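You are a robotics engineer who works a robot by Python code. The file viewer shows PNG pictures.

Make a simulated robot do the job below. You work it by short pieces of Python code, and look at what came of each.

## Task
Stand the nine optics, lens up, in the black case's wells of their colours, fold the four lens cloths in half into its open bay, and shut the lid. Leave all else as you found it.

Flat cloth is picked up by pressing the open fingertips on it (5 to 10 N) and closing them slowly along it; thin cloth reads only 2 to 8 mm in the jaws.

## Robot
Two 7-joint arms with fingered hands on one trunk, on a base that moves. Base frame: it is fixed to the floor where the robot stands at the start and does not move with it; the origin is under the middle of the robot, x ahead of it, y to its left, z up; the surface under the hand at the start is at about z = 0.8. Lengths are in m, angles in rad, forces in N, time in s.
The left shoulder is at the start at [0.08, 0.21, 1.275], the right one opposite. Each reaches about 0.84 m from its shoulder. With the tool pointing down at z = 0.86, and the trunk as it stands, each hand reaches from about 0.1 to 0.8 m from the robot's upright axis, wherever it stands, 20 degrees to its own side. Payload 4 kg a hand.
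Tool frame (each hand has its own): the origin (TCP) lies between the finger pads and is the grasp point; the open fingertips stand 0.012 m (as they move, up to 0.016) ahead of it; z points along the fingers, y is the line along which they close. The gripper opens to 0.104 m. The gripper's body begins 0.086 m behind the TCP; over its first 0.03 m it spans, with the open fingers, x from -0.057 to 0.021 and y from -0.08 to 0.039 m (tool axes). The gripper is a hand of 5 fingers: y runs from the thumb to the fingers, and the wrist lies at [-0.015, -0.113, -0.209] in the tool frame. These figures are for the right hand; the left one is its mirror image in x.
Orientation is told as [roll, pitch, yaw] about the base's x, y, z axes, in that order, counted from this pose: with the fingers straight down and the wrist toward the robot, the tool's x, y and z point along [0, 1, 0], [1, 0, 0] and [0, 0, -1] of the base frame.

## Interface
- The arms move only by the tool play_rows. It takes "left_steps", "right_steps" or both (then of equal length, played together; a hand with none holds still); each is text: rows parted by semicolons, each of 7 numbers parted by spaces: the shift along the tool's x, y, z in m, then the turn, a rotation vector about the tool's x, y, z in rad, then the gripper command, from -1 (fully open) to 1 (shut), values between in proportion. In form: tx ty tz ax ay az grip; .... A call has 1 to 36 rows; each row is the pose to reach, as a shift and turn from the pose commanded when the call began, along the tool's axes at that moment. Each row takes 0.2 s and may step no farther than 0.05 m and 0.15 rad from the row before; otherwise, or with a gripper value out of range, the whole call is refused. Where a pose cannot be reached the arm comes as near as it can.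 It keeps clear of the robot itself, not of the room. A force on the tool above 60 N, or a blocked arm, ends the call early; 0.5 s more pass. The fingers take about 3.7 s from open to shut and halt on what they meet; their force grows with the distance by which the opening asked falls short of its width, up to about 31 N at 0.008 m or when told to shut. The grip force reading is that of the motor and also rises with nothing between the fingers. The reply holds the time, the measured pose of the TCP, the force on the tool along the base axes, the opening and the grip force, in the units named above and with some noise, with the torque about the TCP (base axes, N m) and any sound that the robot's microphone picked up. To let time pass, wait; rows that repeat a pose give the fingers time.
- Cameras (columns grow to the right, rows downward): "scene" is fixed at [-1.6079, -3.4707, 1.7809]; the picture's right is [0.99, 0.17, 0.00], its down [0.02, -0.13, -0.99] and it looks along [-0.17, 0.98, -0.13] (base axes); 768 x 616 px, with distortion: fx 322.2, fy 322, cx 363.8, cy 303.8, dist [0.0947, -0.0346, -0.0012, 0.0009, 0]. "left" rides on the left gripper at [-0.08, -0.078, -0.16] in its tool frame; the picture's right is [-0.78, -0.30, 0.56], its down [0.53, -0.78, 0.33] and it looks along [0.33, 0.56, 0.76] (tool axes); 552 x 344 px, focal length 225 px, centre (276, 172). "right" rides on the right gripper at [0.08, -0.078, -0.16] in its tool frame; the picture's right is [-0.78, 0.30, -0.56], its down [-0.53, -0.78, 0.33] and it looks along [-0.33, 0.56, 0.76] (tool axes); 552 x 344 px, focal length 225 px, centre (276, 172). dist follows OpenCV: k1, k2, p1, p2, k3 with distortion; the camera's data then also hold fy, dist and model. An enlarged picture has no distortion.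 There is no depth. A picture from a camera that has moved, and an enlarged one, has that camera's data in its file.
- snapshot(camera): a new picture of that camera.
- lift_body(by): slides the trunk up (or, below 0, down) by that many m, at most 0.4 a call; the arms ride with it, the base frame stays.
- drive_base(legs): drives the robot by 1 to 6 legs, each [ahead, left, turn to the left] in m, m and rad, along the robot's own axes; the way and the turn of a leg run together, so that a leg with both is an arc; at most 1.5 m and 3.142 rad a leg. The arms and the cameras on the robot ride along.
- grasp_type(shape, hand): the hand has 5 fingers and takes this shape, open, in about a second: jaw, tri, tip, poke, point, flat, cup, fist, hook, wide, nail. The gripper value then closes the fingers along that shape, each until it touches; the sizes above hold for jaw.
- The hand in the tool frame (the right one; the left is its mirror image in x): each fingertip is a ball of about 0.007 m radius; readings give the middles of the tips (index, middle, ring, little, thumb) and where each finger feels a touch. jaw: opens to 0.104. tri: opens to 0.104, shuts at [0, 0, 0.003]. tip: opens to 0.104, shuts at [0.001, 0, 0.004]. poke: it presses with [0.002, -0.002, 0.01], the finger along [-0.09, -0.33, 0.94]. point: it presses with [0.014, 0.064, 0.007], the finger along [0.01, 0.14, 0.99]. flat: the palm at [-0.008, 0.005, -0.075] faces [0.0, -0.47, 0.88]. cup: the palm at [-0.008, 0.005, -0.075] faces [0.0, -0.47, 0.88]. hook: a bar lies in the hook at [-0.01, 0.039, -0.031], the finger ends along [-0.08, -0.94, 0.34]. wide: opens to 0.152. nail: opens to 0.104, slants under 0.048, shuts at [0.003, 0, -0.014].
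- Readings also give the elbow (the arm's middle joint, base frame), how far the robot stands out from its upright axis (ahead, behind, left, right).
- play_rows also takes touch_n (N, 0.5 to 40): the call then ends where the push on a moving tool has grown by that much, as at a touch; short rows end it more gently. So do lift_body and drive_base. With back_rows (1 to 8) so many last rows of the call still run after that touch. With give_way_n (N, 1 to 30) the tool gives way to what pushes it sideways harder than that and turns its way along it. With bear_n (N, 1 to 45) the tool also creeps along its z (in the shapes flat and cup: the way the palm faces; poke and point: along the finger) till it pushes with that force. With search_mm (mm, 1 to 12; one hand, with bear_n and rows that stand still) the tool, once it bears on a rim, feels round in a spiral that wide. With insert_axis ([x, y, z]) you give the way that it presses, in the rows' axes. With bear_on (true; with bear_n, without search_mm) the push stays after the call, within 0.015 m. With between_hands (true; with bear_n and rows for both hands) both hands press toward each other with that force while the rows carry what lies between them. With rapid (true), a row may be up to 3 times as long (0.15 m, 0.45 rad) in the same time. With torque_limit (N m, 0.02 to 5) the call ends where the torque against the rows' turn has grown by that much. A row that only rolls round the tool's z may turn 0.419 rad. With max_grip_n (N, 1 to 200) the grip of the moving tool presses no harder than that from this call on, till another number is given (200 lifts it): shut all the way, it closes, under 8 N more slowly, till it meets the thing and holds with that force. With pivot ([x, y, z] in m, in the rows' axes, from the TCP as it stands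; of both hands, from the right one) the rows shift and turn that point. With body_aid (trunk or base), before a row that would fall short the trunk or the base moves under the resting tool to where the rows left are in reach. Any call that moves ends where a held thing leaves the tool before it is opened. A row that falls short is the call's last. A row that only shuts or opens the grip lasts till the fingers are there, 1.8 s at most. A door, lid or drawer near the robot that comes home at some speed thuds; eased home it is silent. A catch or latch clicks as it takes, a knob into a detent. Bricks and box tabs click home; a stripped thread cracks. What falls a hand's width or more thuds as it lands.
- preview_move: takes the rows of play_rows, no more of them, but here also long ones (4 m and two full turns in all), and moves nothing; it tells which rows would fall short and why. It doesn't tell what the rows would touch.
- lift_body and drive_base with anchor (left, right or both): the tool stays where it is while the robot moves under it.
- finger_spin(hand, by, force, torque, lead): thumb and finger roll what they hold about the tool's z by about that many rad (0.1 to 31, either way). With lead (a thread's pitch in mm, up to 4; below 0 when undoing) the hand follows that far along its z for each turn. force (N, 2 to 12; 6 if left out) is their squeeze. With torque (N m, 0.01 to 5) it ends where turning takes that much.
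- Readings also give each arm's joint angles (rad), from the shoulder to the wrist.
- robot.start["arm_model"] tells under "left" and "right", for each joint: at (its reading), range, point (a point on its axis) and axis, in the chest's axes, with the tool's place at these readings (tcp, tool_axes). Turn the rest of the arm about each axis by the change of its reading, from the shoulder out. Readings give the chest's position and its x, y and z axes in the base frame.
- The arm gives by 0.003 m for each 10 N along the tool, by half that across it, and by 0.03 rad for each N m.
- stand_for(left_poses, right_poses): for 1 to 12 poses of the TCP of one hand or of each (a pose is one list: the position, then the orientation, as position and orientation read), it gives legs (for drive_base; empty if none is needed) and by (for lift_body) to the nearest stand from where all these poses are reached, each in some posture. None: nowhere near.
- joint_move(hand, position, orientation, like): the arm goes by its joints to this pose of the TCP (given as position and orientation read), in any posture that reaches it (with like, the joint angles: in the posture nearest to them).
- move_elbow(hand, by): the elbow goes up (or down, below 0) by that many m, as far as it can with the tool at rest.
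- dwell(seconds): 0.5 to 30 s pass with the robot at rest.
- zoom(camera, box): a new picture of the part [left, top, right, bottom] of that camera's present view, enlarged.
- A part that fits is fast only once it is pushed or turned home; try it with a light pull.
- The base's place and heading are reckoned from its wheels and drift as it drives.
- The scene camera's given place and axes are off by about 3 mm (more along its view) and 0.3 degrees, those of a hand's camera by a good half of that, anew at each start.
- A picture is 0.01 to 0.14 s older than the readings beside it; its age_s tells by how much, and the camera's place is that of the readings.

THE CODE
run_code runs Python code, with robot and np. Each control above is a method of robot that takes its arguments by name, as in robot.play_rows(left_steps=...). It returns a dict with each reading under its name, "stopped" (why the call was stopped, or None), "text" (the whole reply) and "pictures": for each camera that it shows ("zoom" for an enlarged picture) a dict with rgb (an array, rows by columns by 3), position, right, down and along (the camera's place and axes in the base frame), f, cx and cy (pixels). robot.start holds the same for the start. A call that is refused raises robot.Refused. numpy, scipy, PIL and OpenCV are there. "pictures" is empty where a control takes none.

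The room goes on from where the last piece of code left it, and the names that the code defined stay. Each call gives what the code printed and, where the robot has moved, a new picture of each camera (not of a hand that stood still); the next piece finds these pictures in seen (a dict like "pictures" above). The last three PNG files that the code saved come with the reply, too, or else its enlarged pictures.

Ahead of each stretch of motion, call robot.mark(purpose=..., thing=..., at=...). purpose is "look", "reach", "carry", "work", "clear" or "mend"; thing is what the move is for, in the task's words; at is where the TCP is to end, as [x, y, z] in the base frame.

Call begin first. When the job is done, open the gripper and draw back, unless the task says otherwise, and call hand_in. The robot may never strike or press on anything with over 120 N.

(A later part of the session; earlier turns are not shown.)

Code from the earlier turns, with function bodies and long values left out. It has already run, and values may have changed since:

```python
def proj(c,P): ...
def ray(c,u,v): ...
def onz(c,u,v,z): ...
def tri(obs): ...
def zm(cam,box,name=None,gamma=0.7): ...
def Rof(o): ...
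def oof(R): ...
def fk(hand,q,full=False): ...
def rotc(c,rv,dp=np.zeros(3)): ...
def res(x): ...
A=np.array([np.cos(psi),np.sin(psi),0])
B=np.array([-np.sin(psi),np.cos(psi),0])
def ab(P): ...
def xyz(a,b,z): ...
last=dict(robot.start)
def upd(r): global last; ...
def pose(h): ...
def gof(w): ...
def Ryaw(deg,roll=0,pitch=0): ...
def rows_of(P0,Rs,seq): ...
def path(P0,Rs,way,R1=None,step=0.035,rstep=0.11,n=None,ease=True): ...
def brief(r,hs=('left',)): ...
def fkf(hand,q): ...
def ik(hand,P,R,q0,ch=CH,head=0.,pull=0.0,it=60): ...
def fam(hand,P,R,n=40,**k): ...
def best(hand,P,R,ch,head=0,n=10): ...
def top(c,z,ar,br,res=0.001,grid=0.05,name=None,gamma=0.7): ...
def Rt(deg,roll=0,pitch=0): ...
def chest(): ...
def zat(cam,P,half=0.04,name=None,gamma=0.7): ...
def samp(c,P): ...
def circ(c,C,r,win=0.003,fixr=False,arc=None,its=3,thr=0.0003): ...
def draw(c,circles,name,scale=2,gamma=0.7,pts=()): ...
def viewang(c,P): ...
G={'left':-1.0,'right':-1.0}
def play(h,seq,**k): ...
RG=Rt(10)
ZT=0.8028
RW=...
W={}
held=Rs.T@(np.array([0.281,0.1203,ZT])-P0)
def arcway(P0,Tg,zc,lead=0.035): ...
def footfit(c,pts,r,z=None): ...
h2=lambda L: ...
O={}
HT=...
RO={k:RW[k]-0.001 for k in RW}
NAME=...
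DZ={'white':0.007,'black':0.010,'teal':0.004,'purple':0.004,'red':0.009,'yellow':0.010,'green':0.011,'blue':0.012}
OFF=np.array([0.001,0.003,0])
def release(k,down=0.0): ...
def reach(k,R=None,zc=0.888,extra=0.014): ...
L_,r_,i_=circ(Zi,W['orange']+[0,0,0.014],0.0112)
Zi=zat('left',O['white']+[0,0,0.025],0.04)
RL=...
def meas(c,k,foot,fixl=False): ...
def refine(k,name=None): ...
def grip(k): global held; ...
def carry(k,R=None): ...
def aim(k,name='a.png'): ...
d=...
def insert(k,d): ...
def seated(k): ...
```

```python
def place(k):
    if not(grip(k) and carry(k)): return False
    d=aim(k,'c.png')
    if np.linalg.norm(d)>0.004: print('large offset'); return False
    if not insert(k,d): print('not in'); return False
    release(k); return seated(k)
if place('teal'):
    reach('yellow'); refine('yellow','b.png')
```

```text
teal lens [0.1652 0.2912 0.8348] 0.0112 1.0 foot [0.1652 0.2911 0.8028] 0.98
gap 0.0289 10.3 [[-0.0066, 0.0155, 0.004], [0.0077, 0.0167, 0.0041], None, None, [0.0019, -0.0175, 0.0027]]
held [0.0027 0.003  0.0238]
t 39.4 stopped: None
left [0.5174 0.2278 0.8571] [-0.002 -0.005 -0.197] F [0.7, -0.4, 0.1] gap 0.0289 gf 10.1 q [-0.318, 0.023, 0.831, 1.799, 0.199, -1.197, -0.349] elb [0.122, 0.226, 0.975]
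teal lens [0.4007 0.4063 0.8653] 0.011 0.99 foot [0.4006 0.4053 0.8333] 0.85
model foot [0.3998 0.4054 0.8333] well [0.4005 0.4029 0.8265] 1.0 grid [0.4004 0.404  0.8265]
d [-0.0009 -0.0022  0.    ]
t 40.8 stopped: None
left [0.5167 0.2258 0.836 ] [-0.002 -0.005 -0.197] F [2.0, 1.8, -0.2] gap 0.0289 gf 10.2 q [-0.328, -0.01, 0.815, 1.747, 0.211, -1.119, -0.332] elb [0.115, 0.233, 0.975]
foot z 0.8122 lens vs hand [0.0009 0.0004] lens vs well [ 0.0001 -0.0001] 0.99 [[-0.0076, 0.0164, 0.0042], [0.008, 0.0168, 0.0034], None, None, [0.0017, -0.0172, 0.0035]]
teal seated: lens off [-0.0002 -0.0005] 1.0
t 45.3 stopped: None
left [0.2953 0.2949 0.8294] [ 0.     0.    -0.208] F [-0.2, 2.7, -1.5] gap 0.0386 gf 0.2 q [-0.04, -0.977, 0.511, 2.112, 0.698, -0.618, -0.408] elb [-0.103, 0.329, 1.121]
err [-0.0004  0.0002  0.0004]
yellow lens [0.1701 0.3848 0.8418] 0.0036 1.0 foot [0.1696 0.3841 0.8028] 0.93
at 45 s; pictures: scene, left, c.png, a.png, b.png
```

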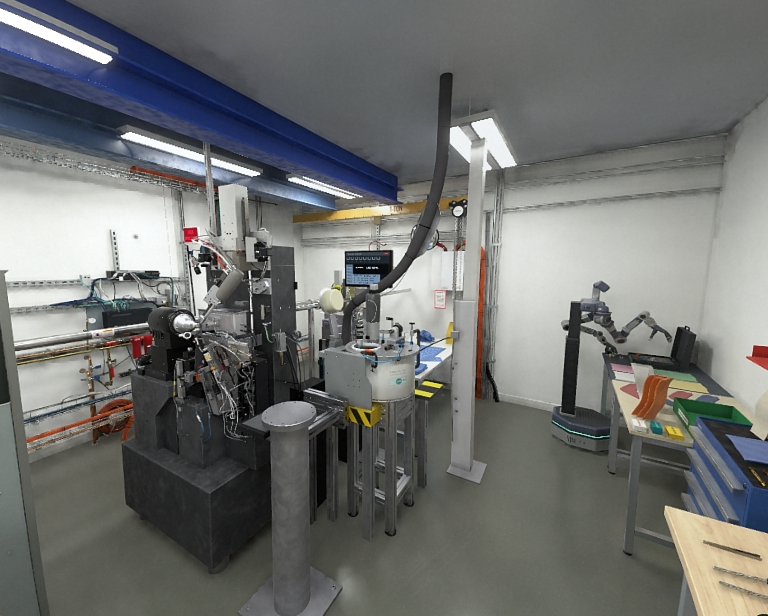

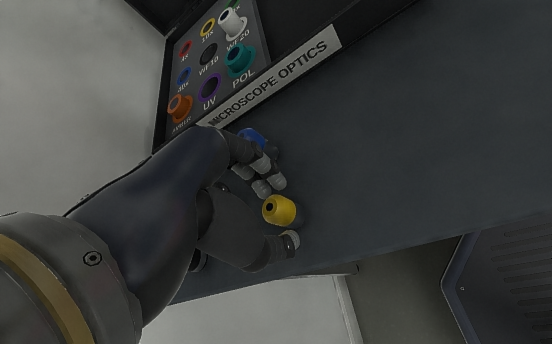

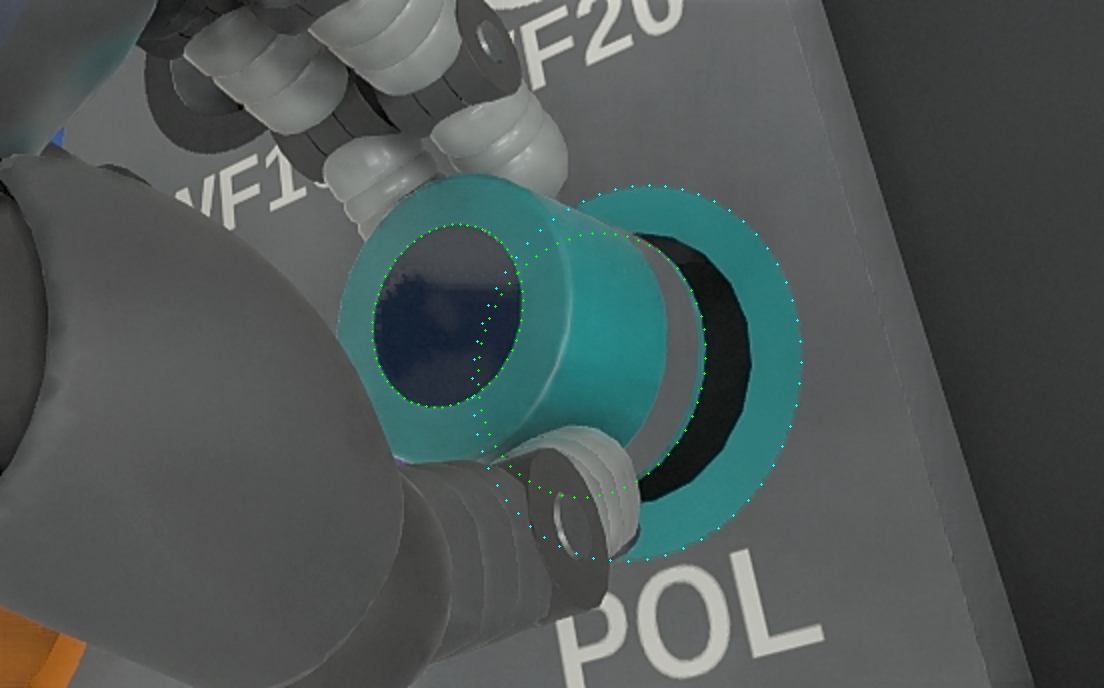

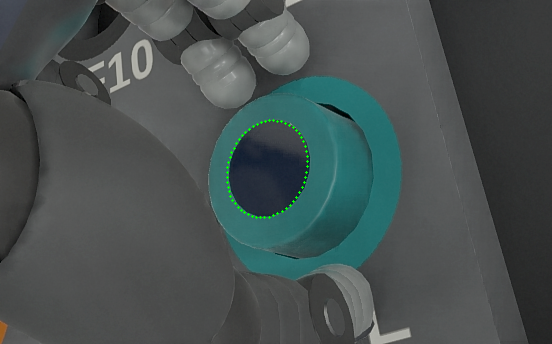

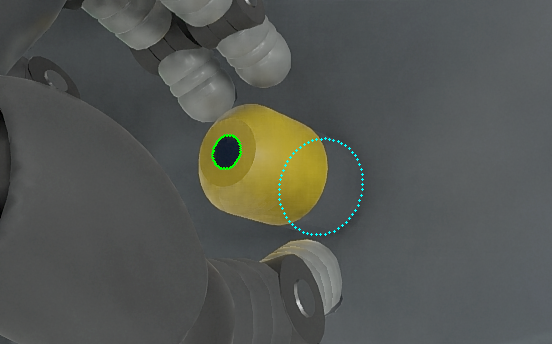

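```python
def fitheight(k):
    c=zat('left',O[k]+[0,0,0.02],0.04); Lc,Bc,il,ib=meas(c,k,O[k])
    d=Lc-c['position']; t=((Bc-c['position'])[:2]@d[:2])/(d[:2]@d[:2]); Q=c['position']+t*d
    print(k,'height',Q[2]-ZT,'miss',(Q-Bc)[:2]); draw(c,[(Bc,RO[k],'cyan'),(Lc,RL[k],'lime')],'b.png',gamma=0.5)
    if il>0.7 and ib>0.6 and abs(Q[2]-ZT-HT[k])<0.003: HT[k]=Q[2]-ZT; O[k]=np.r_[Q[:2],ZT]; return True
    return False
for k,h in(('green',0.044),('red',0.034),('blue',0.049),('yellow',0.040)): HT[k]=h
if fitheight('yellow') and grip('yellow') and carry('yellow'): d=aim('yellow')
```

```text
yellow lens [0.1696 0.3842 0.8428] 0.0036 1.0 foot [0.1696 0.384  0.8028] 0.9
yellow height 0.04014976150145155 miss [-0.  0.]
yellow lens [0.1695 0.3841 0.8429] 0.0036 1.0 foot [0.1696 0.384  0.8028] 0.88
gap 0.0172 8.0 [[-0.0059, 0.0114, 0.0042], [0.0044, 0.0111, 0.0034], None, None, [-0.0006, -0.0118, 0.0033]]
held [0.0008 0.0037 0.0267]
t 51.1 stopped: None
left [0.6994 0.227  0.859 ] [ 0.003  0.    -0.199] F [0.9, 0.8, 0.1] gap 0.0172 gf 9.9 q [0.007, 0.745, 0.874, 1.066, -0.173, -1.056, -0.658] elb [0.312, 0.148, 1.046]
yellow lens [0.571  0.4697 0.8725] 0.0036 1.0 foot [0.5704 0.4707 0.8323] 0.93
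model foot [0.5702 0.47   0.8323] well [0.5707 0.4681 0.8265] 1.0 grid [0.5702 0.4686 0.8265]
d [-0.0007 -0.0025  0.    ]
at 51 s; pictures: scene, left, b.png, a.png
```

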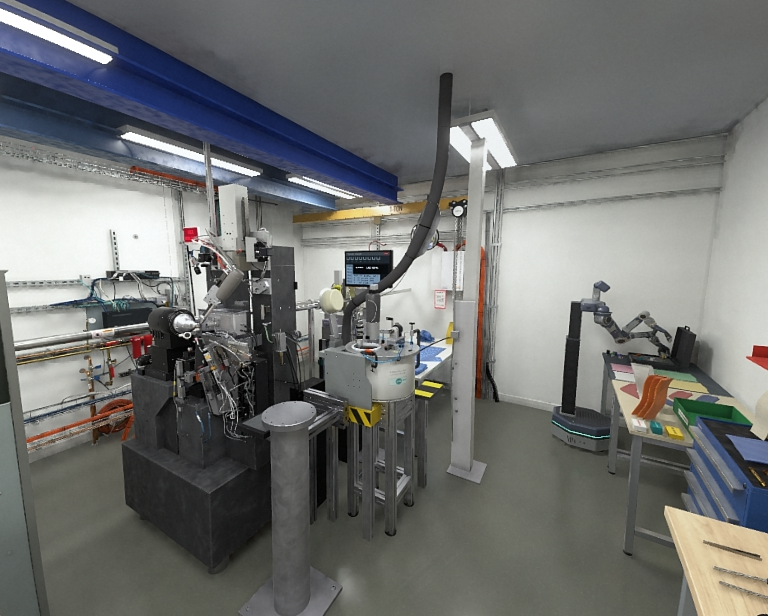

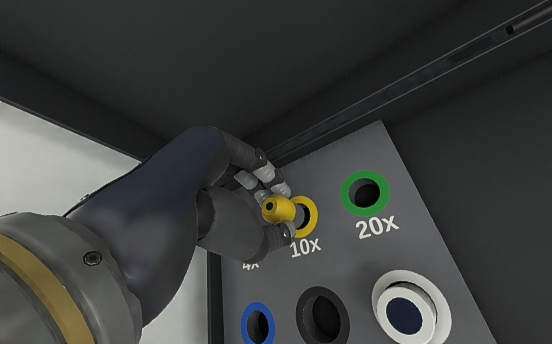

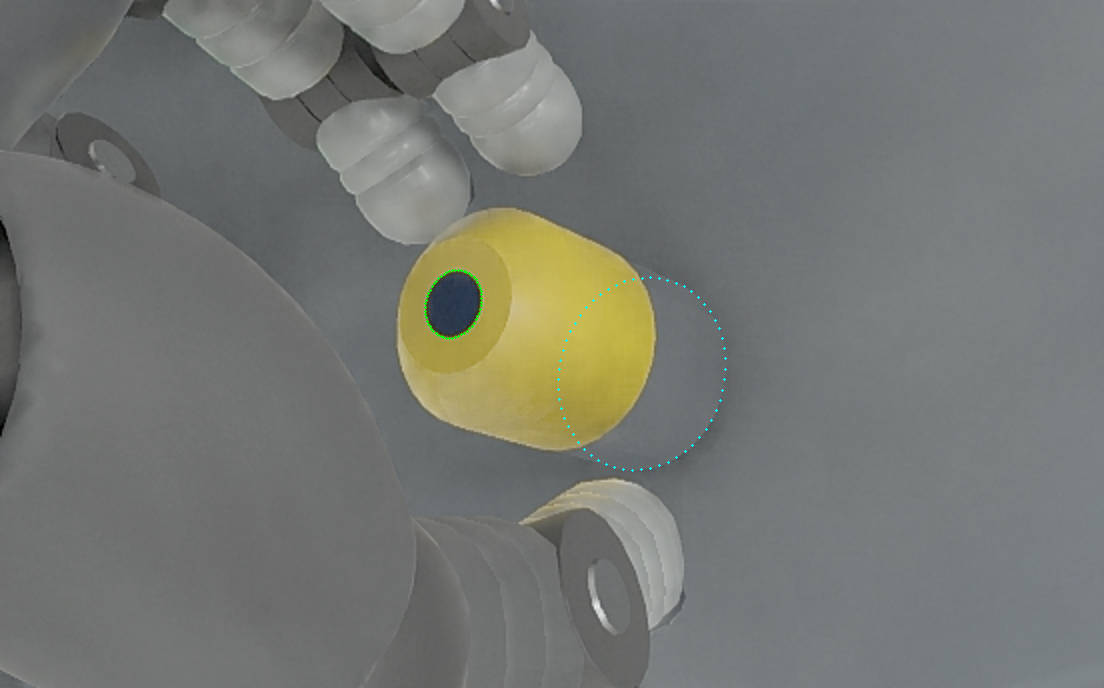

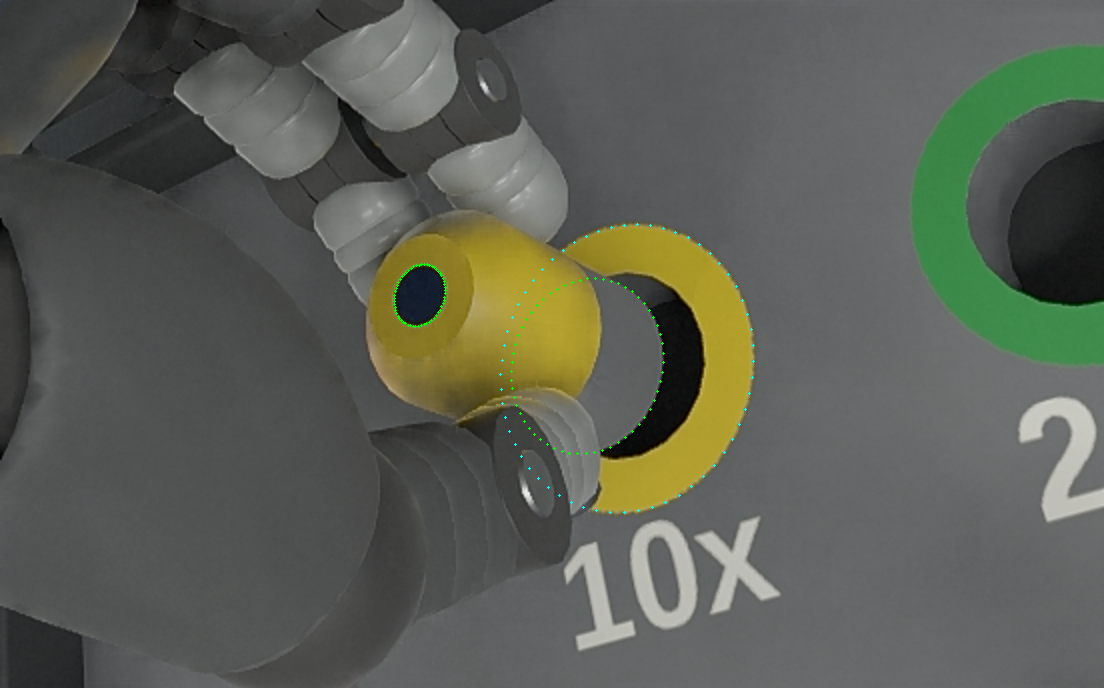

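```python
for k in('blue','red','purple'): O[k]=O[k]-0.0015*A
for k in('red','yellow','green','blue'): RL[k]=0.0036
if insert('yellow',d):
    release('yellow')
    if seated('yellow'):
        reach('blue',extra=0.017); print(fitheight('blue'),HT['blue'])
```

```text
t 52.6 stopped: None
left [0.6994 0.2246 0.8357] [ 0.003  0.    -0.199] F [0.9, 2.4, -1.3] gap 0.0179 gf 10.6 q [0.014, 0.724, 0.876, 1.007, -0.157, -0.986, -0.663] elb [0.308, 0.151, 1.042]
foot z 0.809 lens vs hand [ 0.0002 -0.0001] lens vs well [ 0.0008 -0.0011] 1.0 [[-0.0061, 0.0107, 0.0042], [0.0063, 0.0091, 0.0034], None, None, [0.0, -0.0123, 0.0031]]
yellow seated: lens off [-0.0003 -0.    ] 1.0
t 57.9 stopped: None
left [0.3721 0.2797 0.8377] [ 0.002  0.002 -0.204] F [0.9, 0.0, -1.7] gap 0.0406 gf 0.0 q [-0.202, -0.679, 0.635, 2.066, 0.518, -0.862, -0.227] elb [-0.037, 0.334, 1.052]
err [0.0003 0.0002 0.0007]
blue lens [0.2465 0.3972 0.8518] 0.0036 1.0 foot [0.247  0.3977 0.8028] 1.0
blue height 0.04810211795485542 miss [-0.0001  0.0001]
True 0.04810211795485542
at 58 s; pictures: scene, left, a.png, b.png
```

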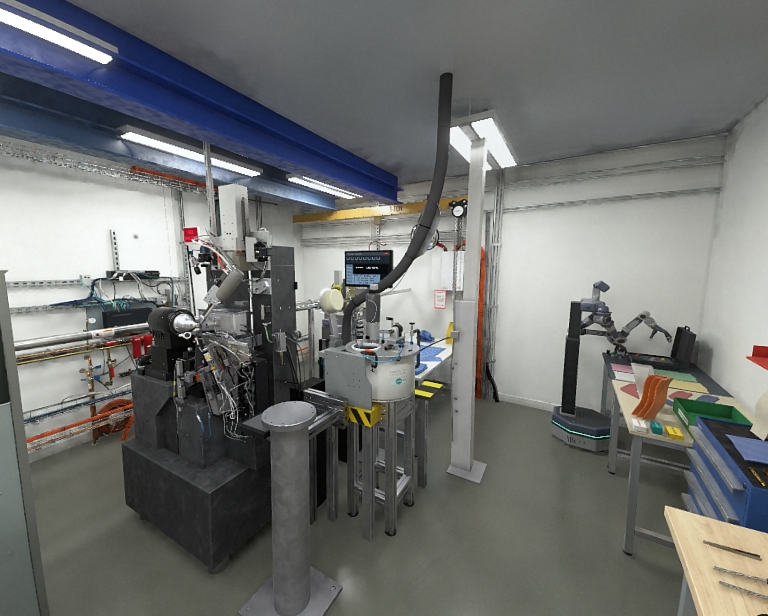

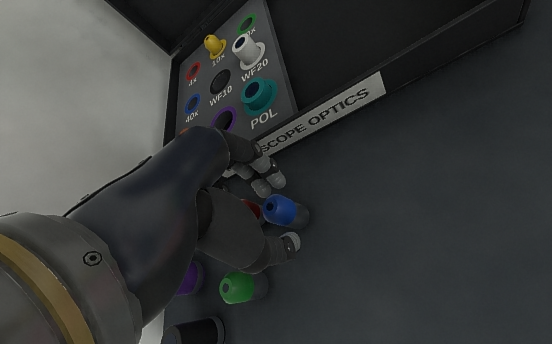

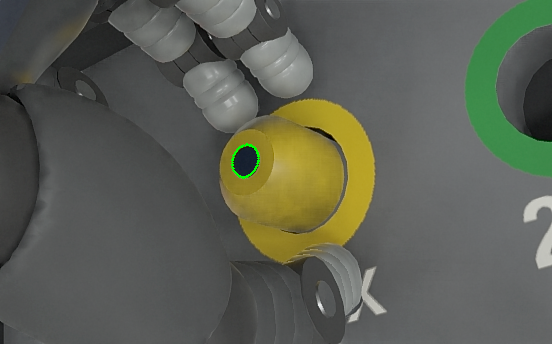

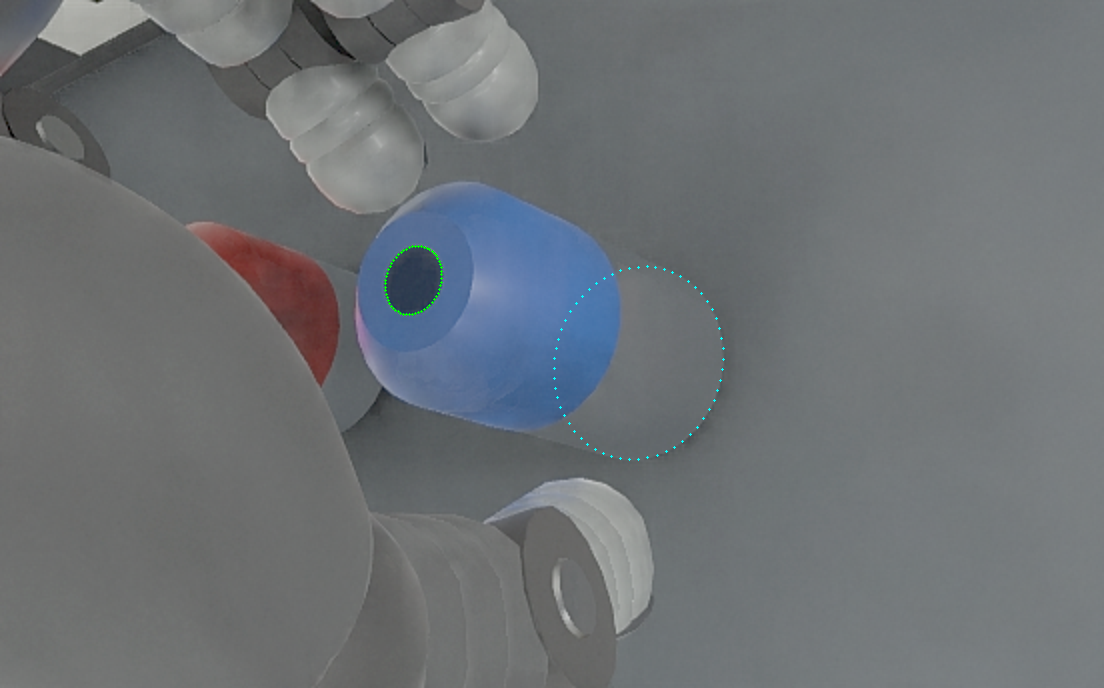

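```python
Lc,Bc,il,ib=refine('green')
if il>0.7: O['green']=np.r_[Lc[:2],ZT]
for k in('blue','red','green','black','purple'): W[k]=W[k]-0.0007*B
if place('blue'):
    reach('green'); print(fitheight('green'),HT['green'])
```

```text
green lens [0.1959 0.4556 0.8468] 0.0037 1.0 foot [0.1961 0.4554 0.8028] 1.0
blue lens [0.2469 0.3978 0.8509] 0.0036 1.0 foot [0.247  0.3977 0.8028] 1.0
gap 0.0168 7.3 [[-0.0059, 0.0111, 0.0043], [0.0053, 0.0105, 0.0042], None, None, [0.0001, -0.0121, 0.0037]]
held [0.0001 0.0039 0.0349]
t 62.9 stopped: None
left [0.6432 0.3179 0.8669] [-0.002  0.004 -0.204] F [0.5, 0.4, -1.7] gap 0.0172 gf 10.4 q [0.068, 0.702, 1.066, 1.271, -0.089, -1.244, -0.955] elb [0.309, 0.159, 1.04]
blue lens [0.4847 0.5323 0.8801] 0.0037 1.0 foot [0.4841 0.5339 0.832 ] 0.98
model foot [0.4847 0.5331 0.832 ] well [0.4854 0.5333 0.8265] 1.0 grid [0.4853 0.5325 0.8265]
d [ 0.001 -0.001  0.   ]
t 64.5 stopped: None
left [0.6441 0.3163 0.8435] [ 0.     0.004 -0.204] F [0.8, 3.6, -1.7] gap 0.0172 gf 10.1 q [0.073, 0.675, 1.072, 1.216, -0.063, -1.176, -0.967] elb [0.303, 0.161, 1.035]
foot z 0.8086 lens vs hand [-0.0005 -0.0011] lens vs well [ 0.     -0.0018] 1.0 [[-0.0062, 0.0109, 0.0044], [0.0047, 0.0104, 0.0036], None, None, [0.0004, -0.0118, 0.003]]
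blue seated: lens off [-0.      0.0015] 1.0
t 69.6 stopped: None
left [0.3464 0.3511 0.8326] [ 0.003 -0.003 -0.206] F [-1.9, -0.4, -1.2] gap 0.0378 gf 0.0 q [-0.648, 0.508, 2.416, 1.974, 0.323, -1.63, -1.641] elb [0.207, 0.09, 1.02]
err [-0.0004 -0.     -0.0004]
green lens [0.1958 0.4545 0.8468] 0.0036 1.0 foot [0.1958 0.4545 0.8028] 1.0
green height 0.0440609847825677 miss [-0.      0.0001]
True 0.0440609847825677
at 70 s; pictures: scene, left, c.png, a.png, b.png
```

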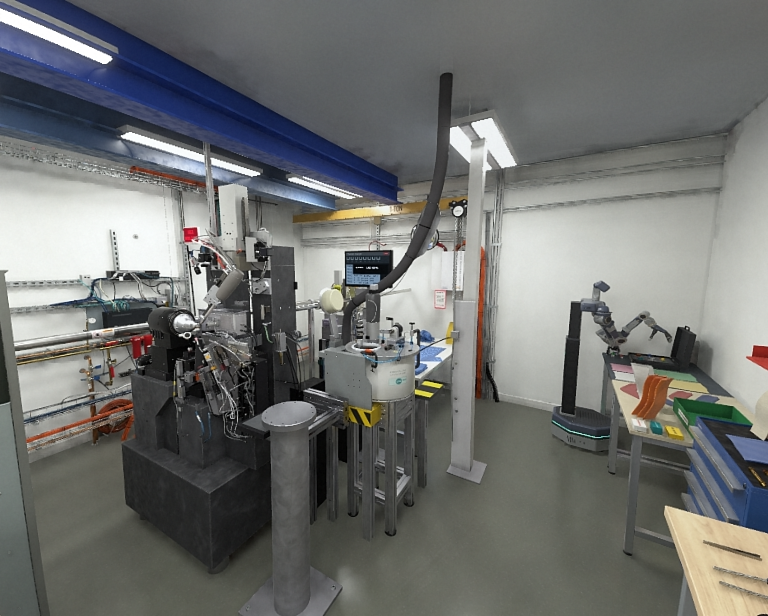

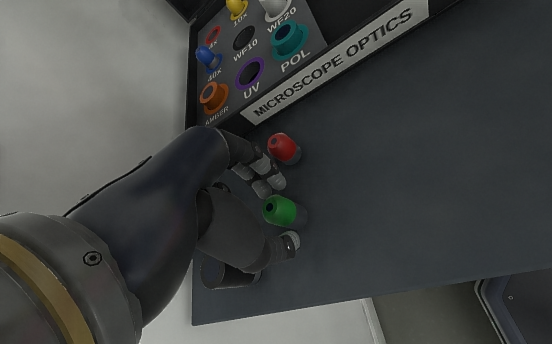

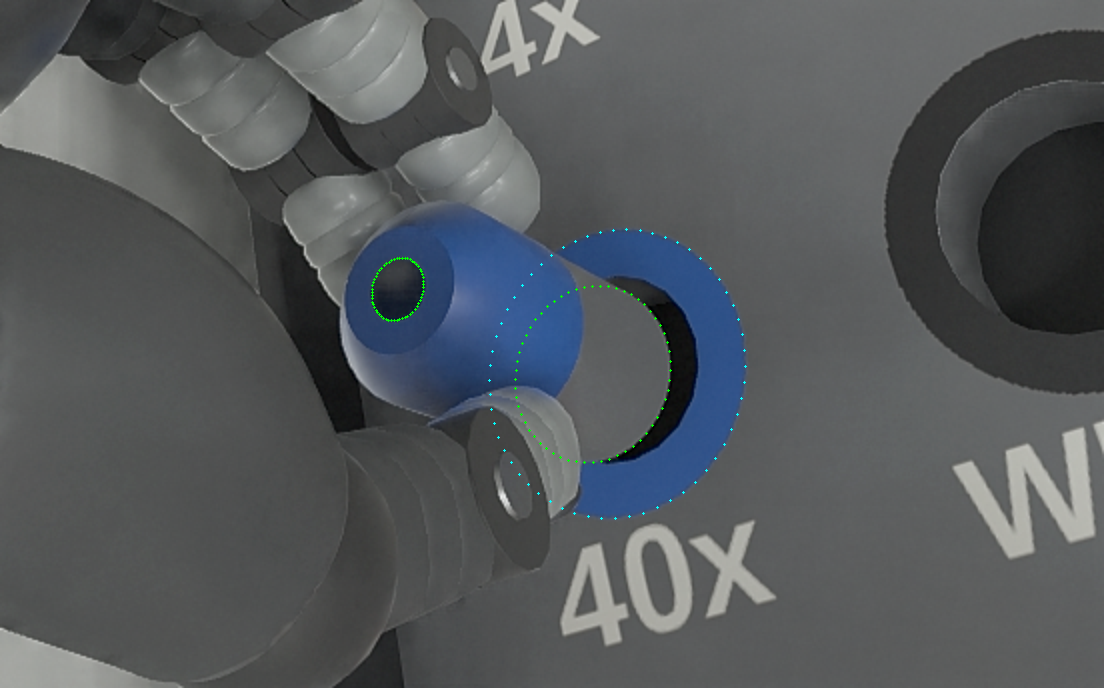

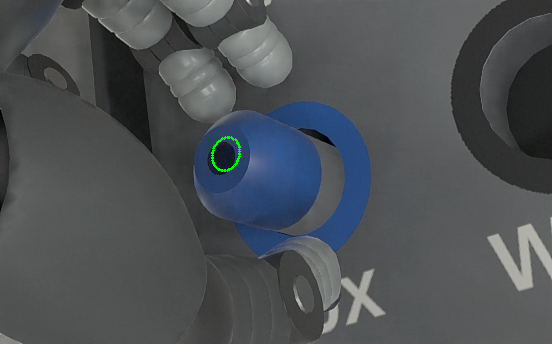

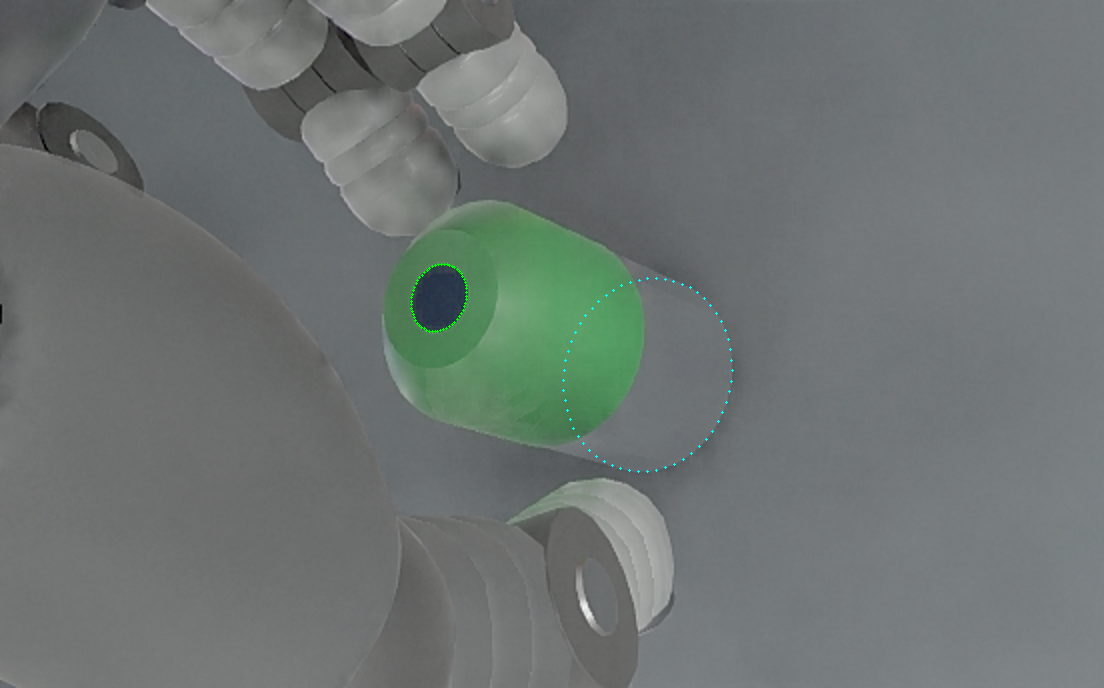

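```python
Lc,Bc,il,ib=refine('red')
if il>0.7: O['red']=np.r_[Lc[:2],ZT]
if place('green'):
    reach('red'); print(fitheight('red'),HT['red'])
```

```text
red lens [0.2635 0.4446 0.8368] 0.0037 1.0 foot [0.2633 0.4444 0.8028] 1.0
green lens [0.1957 0.4545 0.8469] 0.0036 1.0 foot [0.1958 0.4544 0.8028] 1.0
gap 0.0164 7.0 [[-0.0067, 0.0092, 0.004], [0.0065, 0.0094, 0.0045], None, None, [0.0005, -0.013, 0.0034]]
held [-0.0001  0.0027  0.0299]
t 74.8 stopped: None
left [0.6767 0.1665 0.8616] [ 0.     0.003 -0.204] F [-1.1, 0.0, -1.4] gap 0.0144 gf 10.3 q [-0.321, 0.866, 1.302, 1.183, -0.407, -1.002, -0.745] elb [0.296, 0.073, 1.077]
green lens [0.5698 0.4068 0.8757] 0.0035 1.0 foot [0.5682 0.4059 0.8317] 0.93
model foot [0.5705 0.4043 0.8317] well [0.5708 0.4026 0.8265] 1.0 grid [0.5702 0.4033 0.8265]
d [ 0.0012 -0.0041  0.    ]
large offset
at 75 s; pictures: scene, left, c.png
```

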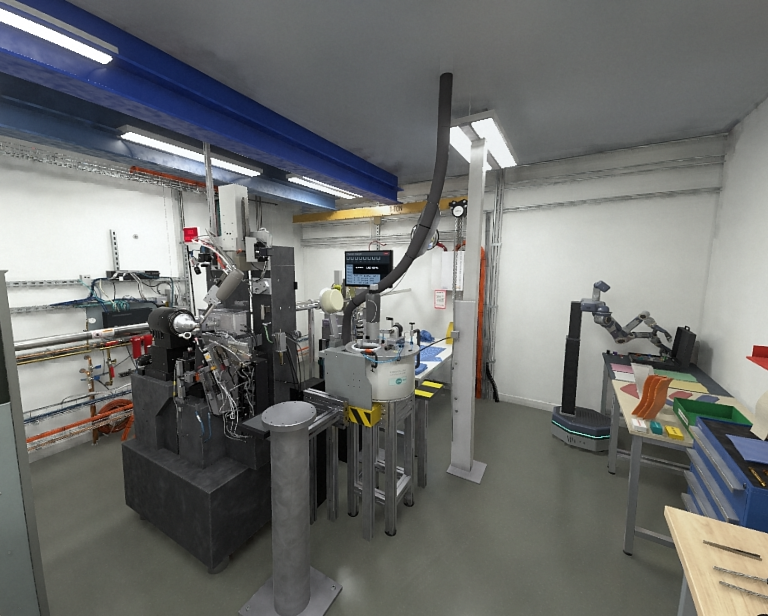

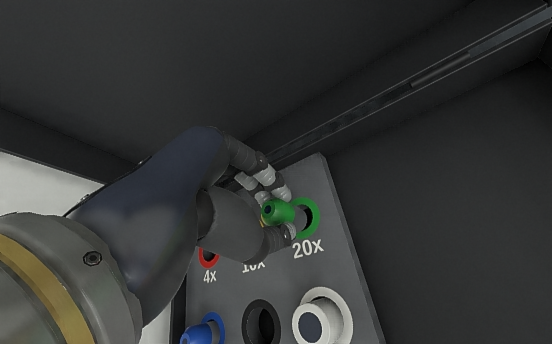

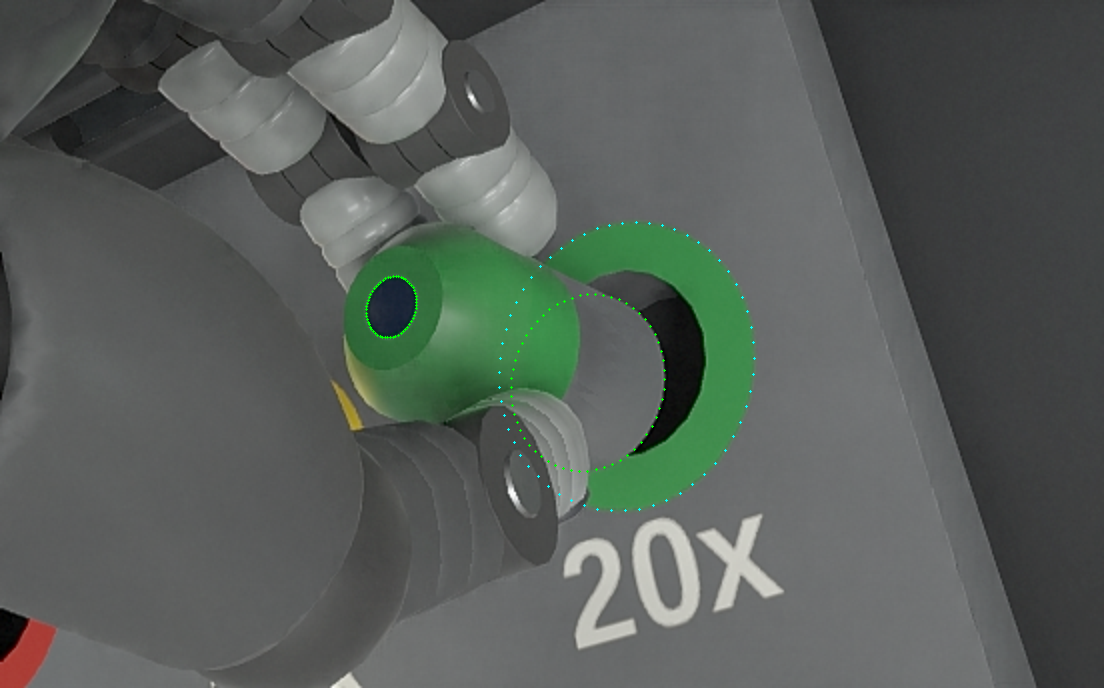

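```python
def reheld(k):
    global held
    P0,Rs=pose('left'); Hb=P0+Rs@held
    c=zat('left',W[k]+[0,0,0.018],0.045); Lc,Bc,il,ib=meas(c,k,Hb)
    if il>0.7 and ib>0.6: held=Rs.T@((Bc*2+np.r_[Lc[:2],Bc[2]])/3-P0)
print(last['left_fingertips'],last['left_touch'])
reheld('green'); d=aim('green','c.png')
if insert('green',d):
    release('green')
    if seated('green'):
        reach('red'); print(fitheight('red'),HT['red'])
```

```text
[[-0.0094, 0.0125, 0.0044], [0.008, 0.0149, 0.0044], [0.0251, -0.0041, -0.0657], [0.0364, -0.0045, -0.0701], [-0.0007, -0.0179, 0.0028]] [[-0.0052, 0.0079, 0.0036], [0.0075, 0.0089, 0.0046], None, None, [-0.0004, -0.0131, 0.0031]]
green lens [0.5698 0.4068 0.8757] 0.0035 1.0 foot [0.5682 0.4059 0.8317] 0.93
green lens [0.5698 0.4068 0.8757] 0.0035 1.0 foot [0.5682 0.4059 0.8317] 0.95
model foot [0.5687 0.4062 0.8317] well [0.5708 0.4026 0.8265] 1.0 grid [0.5702 0.4033 0.8265]
d [ 0.0012 -0.004   0.    ]
t 76.4 stopped: None
left [0.6779 0.1624 0.8397] [ 0.     0.002 -0.204] F [1.1, -0.5, 1.7] gap 0.0144 gf 9.7 q [-0.311, 0.838, 1.302, 1.122, -0.386, -0.937, -0.737] elb [0.294, 0.078, 1.071]
foot z 0.8098 lens vs hand [0.0009 0.0003] lens vs well [ 0.0018 -0.0006] 1.0 [[-0.0062, 0.0078, 0.0038], [0.0076, 0.009, 0.0043], None, None, [-0.0001, -0.0126, 0.0036]]
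green seated: lens off [ 0.0015 -0.0002] 1.0
t 81.5 stopped: None
left [0.4047 0.3147 0.8248] [-0.002  0.    -0.199] F [1.5, 0.0, -0.2] gap 0.0351 gf 0.1 q [-0.867, 0.511, 2.316, 1.92, 0.269, -1.417, -1.386] elb [0.173, 0.078, 1.02]
err [-0.0008 -0.0013 -0.0002]
red lens [0.2628 0.4445 0.8368] 0.0036 1.0 foot [0.2629 0.4443 0.8028] 0.98
red height 0.03412171475603698 miss [-0.0001  0.0001]
True 0.03412171475603698
at 81 s; pictures: scene, left, c.png, a.png, b.png
```

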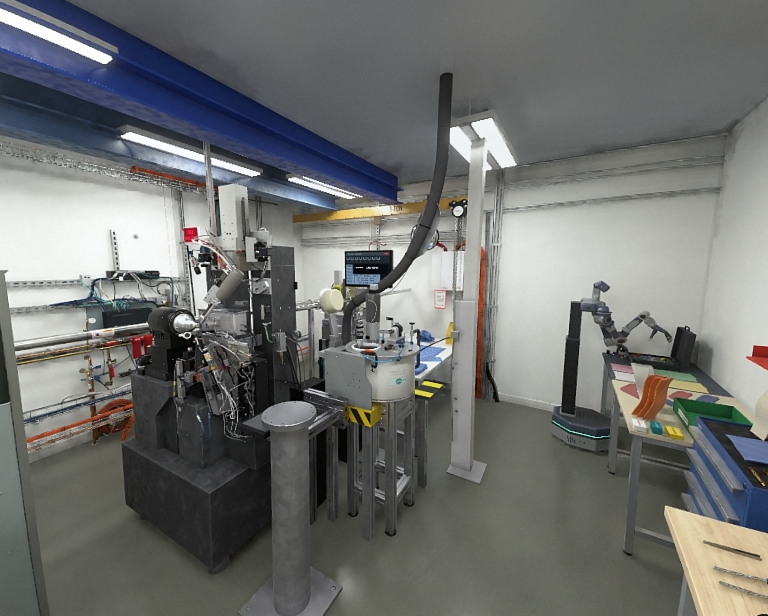

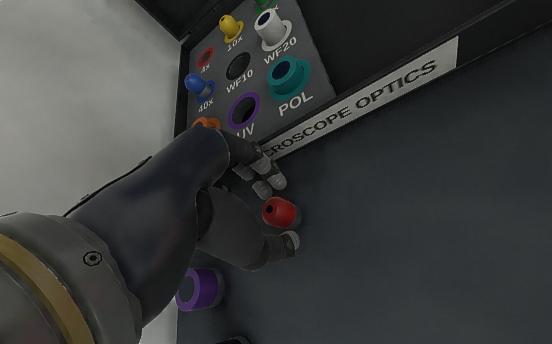

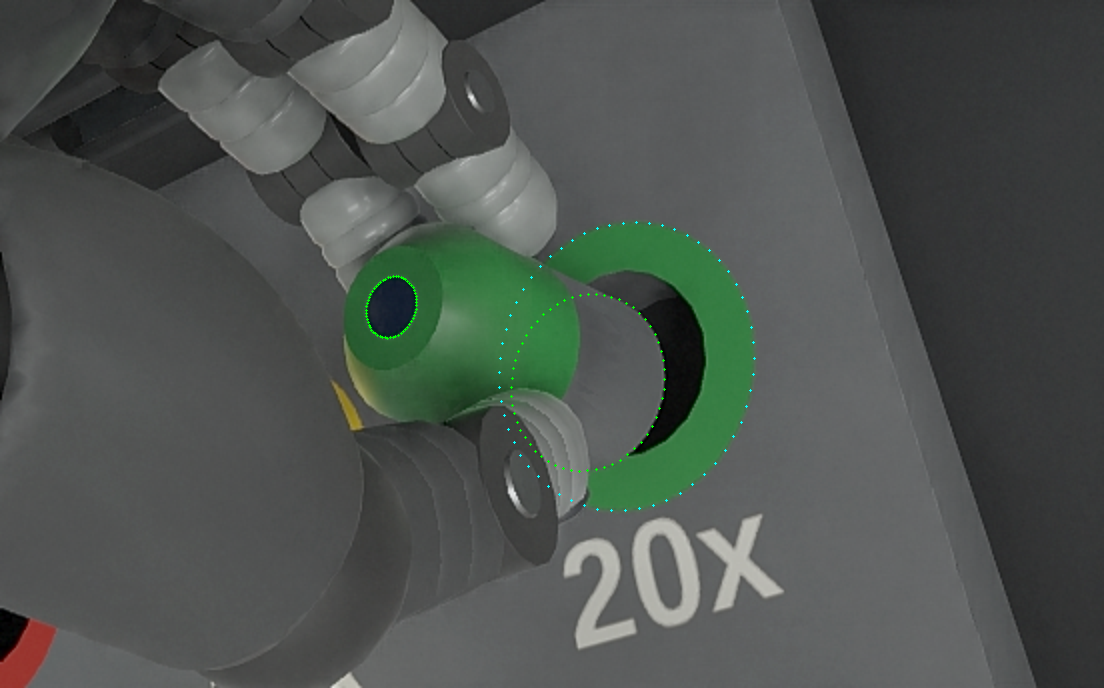

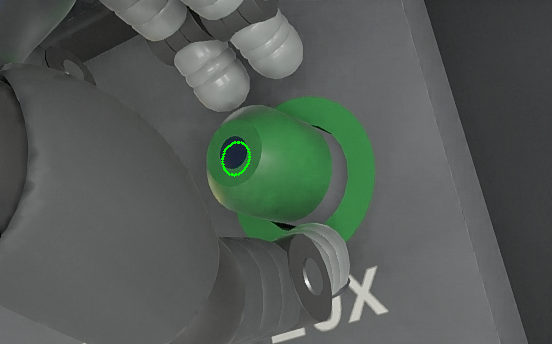

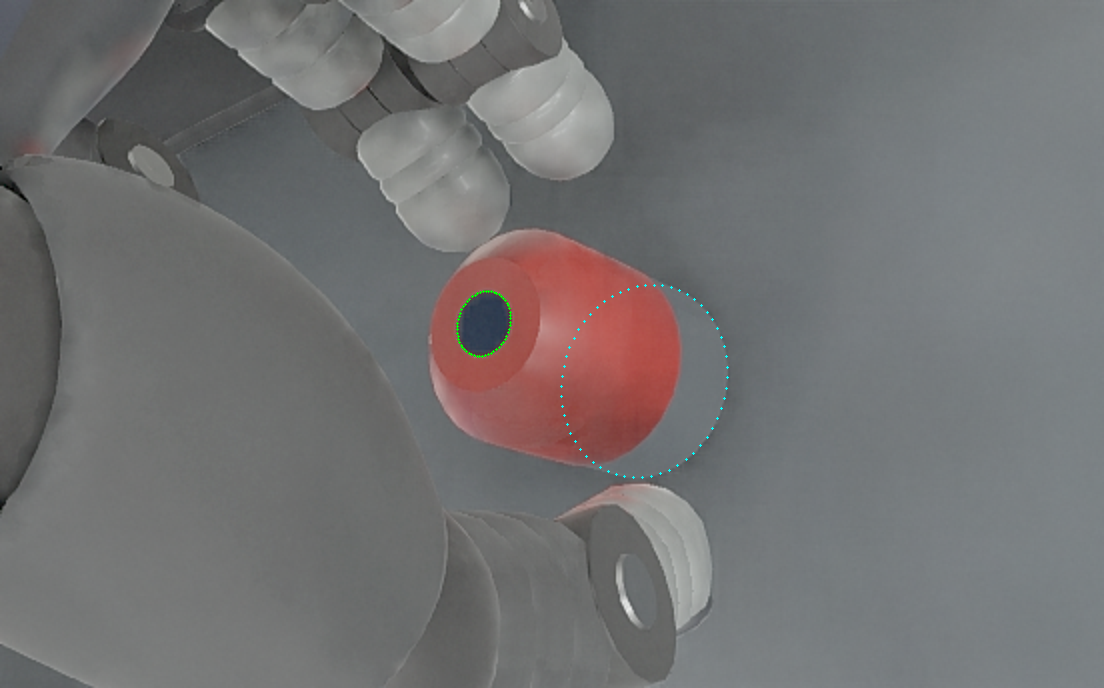

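```python
Lc,Bc,il,ib=refine('purple')
if il>0.6: O['purple']=np.r_[Lc[:2],ZT]
def place(k):
    if not(grip(k) and carry(k)): return False
    reheld(k); d=aim(k,'c.png')
    if np.linalg.norm(d)>0.005: print('large offset'); return False
    if not insert(k,d): print('not in'); return False
    release(k); return seated(k)
O['black']=O['black']-0.001*B
if place('red'):
    if reach('black',extra=0.016): print(fitheight('black'),HT['black'])
```

```text
purple lens [0.2196 0.5494 0.8348] 0.0112 0.81 foot [0.2197 0.5493 0.8028] 0.83
red lens [0.2628 0.4444 0.8369] 0.0036 1.0 foot [0.2628 0.4443 0.8028] 0.97
gap 0.0152 7.6 [[-0.0056, 0.0089, 0.0042], [0.0057, 0.0112, 0.0034], None, None, [-0.0001, -0.0115, 0.0029]]
held [0.0023 0.0028 0.022 ]
t 86.5 stopped: None
left [0.7234 0.284  0.8541] [-0.002  0.    -0.199] F [1.8, 0.8, -0.5] gap 0.014 gf 10.2 q [0.145, 0.915, 1.091, 0.873, -0.293, -0.998, -0.888] elb [0.358, 0.161, 1.085]
red lens [0.5718 0.5337 0.8662] 0.0035 1.0 foot [0.5708 0.5329 0.8321] 0.85
red lens [0.5718 0.5337 0.8662] 0.0035 1.0 foot [0.5708 0.5329 0.8321] 0.85
model foot [0.5711 0.5332 0.8321] well [0.5702 0.5332 0.8265] 1.0 grid [0.5702 0.5325 0.8265]
d [-0.0004  0.0005  0.    ]
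t 87.8 stopped: None
left [0.7231 0.2843 0.8361] [-0.003  0.    -0.199] F [-0.9, -1.4, -2.3] gap 0.014 gf 9.6 q [0.164, 0.899, 1.091, 0.822, -0.278, -0.949, -0.899] elb [0.357, 0.166, 1.081]
foot z 0.8141 lens vs hand [0.0008 0.0001] lens vs well [0.0016 0.0007] 1.0 [[-0.0056, 0.0097, 0.0045], [0.0068, 0.0112, 0.0035], None, None, [0.0009, -0.0114, 0.0048]]
red seated: lens off [-0.0001  0.001 ] 1.0
t 93.6 stopped: None
left [0.3386 0.4225 0.8417] [ 0.     0.004 -0.208] F [-2.7, -0.8, 1.7] gap 0.0452 gf 0.2 q [-0.216, 0.272, 1.998, 1.84, 0.403, -1.744, -1.552] elb [0.1999, 0.168, 0.988]
err [0.0009 0.0009 0.0017]
black lens [0.1613 0.517  0.8528] 0.0094 0.94 foot [0.1619 0.5176 0.8028] 1.0
black height 0.04898915699829043 miss [-0.0001  0.0001]
True 0.04898915699829043
at 94 s; pictures: scene, left, c.png, a.png, b.png
```

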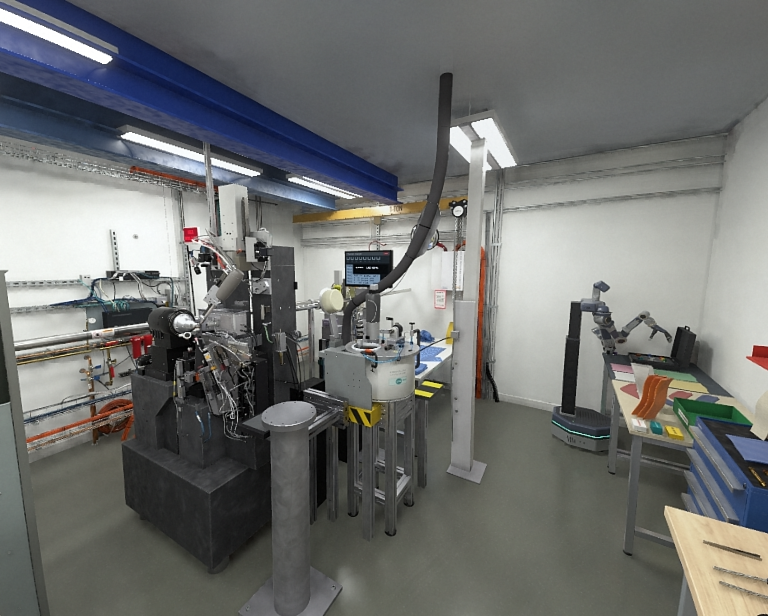

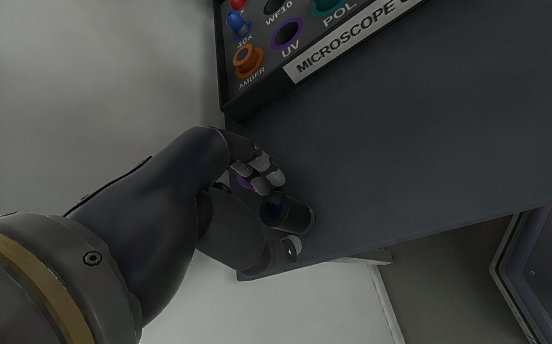

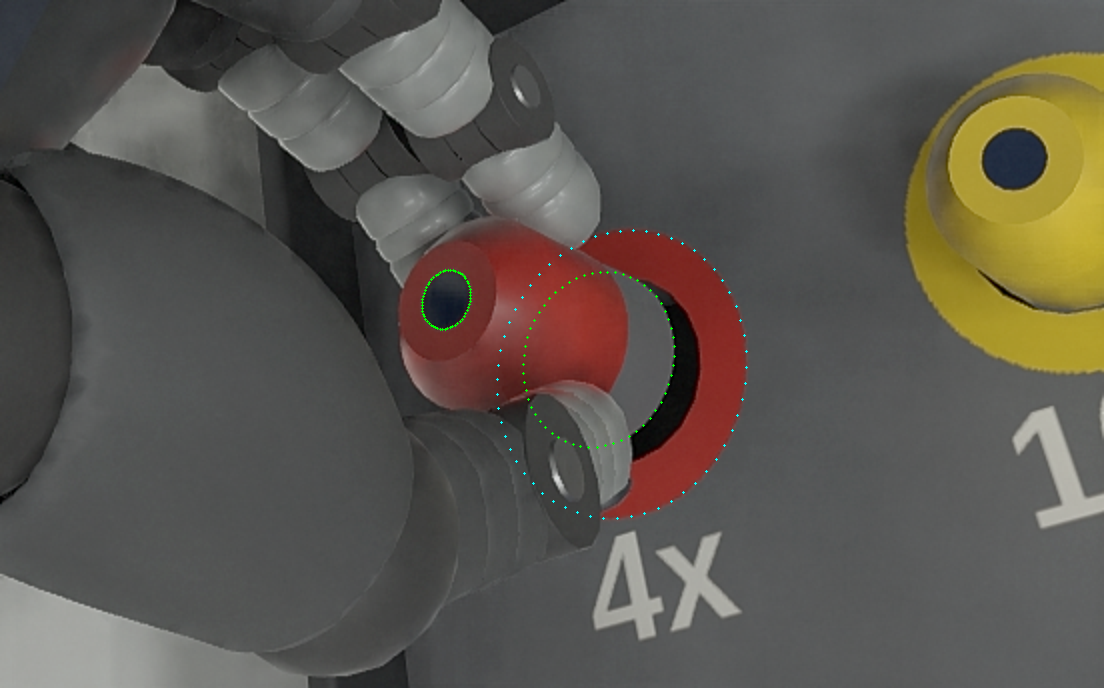

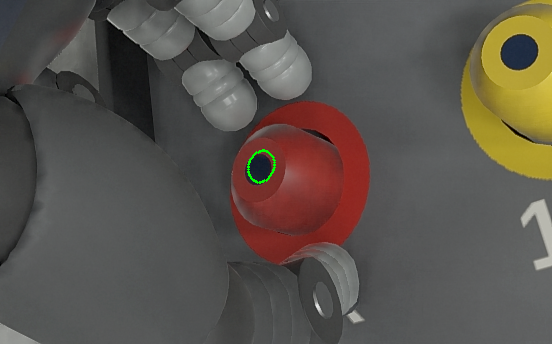

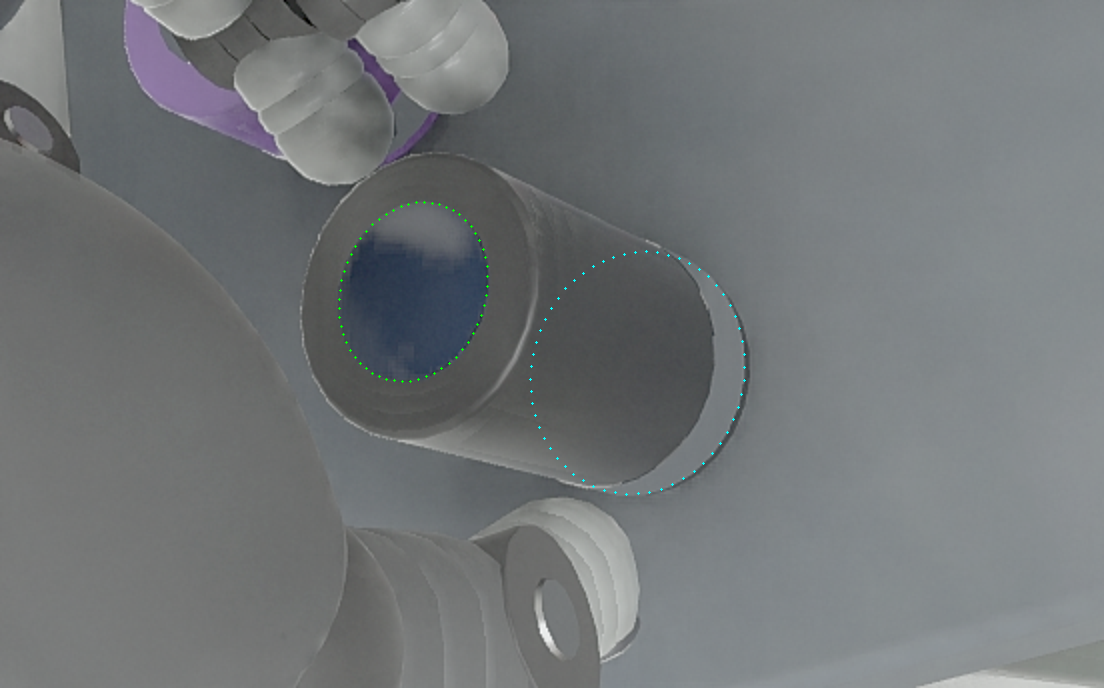

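```python
HT['black']=0.050
def meas(c,k,foot,fixl=False):
    va=viewang(c,foot); dz=0.001 if k=='black' else 0
    Lc,rl,il=circ(c,foot+[0,0,HT[k]],RL[k],win=0.002,fixr=fixl)
    Bc,rb,ib=circ(c,np.r_[Lc[:2],foot[2]+dz],RO[k],win=0.0012,fixr=True,arc=(va-60,va+60)); Bc[2]-=dz
    print(k,'lens',ab(Lc),round(rl,4),round(il,2),'foot',ab(Bc),round(ib,2)); return Lc,Bc,il,ib
if grip('black') and carry('black'):
    reheld('black'); d=aim('black')
```

```text
black lens [0.1613 0.517  0.8528] 0.0094 0.92 foot [0.1616 0.5172 0.8028] 1.0
gap 0.0218 7.0 [[-0.007, 0.0115, 0.0043], [0.0061, 0.0108, 0.0044], None, None, [-0.0005, -0.0168, 0.0027]]
held [-0.0008  0.002   0.0392]
t 98.7 stopped: None
left [0.6216 0.2583 0.8715] [-0.002  0.    -0.199] F [-2.3, -1.6, -2.5] gap 0.0207 gf 9.8 q [-0.218, 0.66, 1.216, 1.438, -0.136, -1.234, -0.866] elb [0.274, 0.117, 1.034]
black lens [0.4828 0.4668 0.8823] 0.0092 0.94 foot [0.4829 0.4677 0.8323] 0.95
black lens [0.4828 0.4668 0.8823] 0.0092 0.92 foot [0.4829 0.4677 0.8323] 0.95
model foot [0.4829 0.4674 0.8323] well [0.4851 0.4681 0.8265] 1.0 grid [0.4853 0.4679 0.8265]
d [ 0.0022 -0.0004  0.    ]
at 99 s; pictures: scene, left, a.png
```

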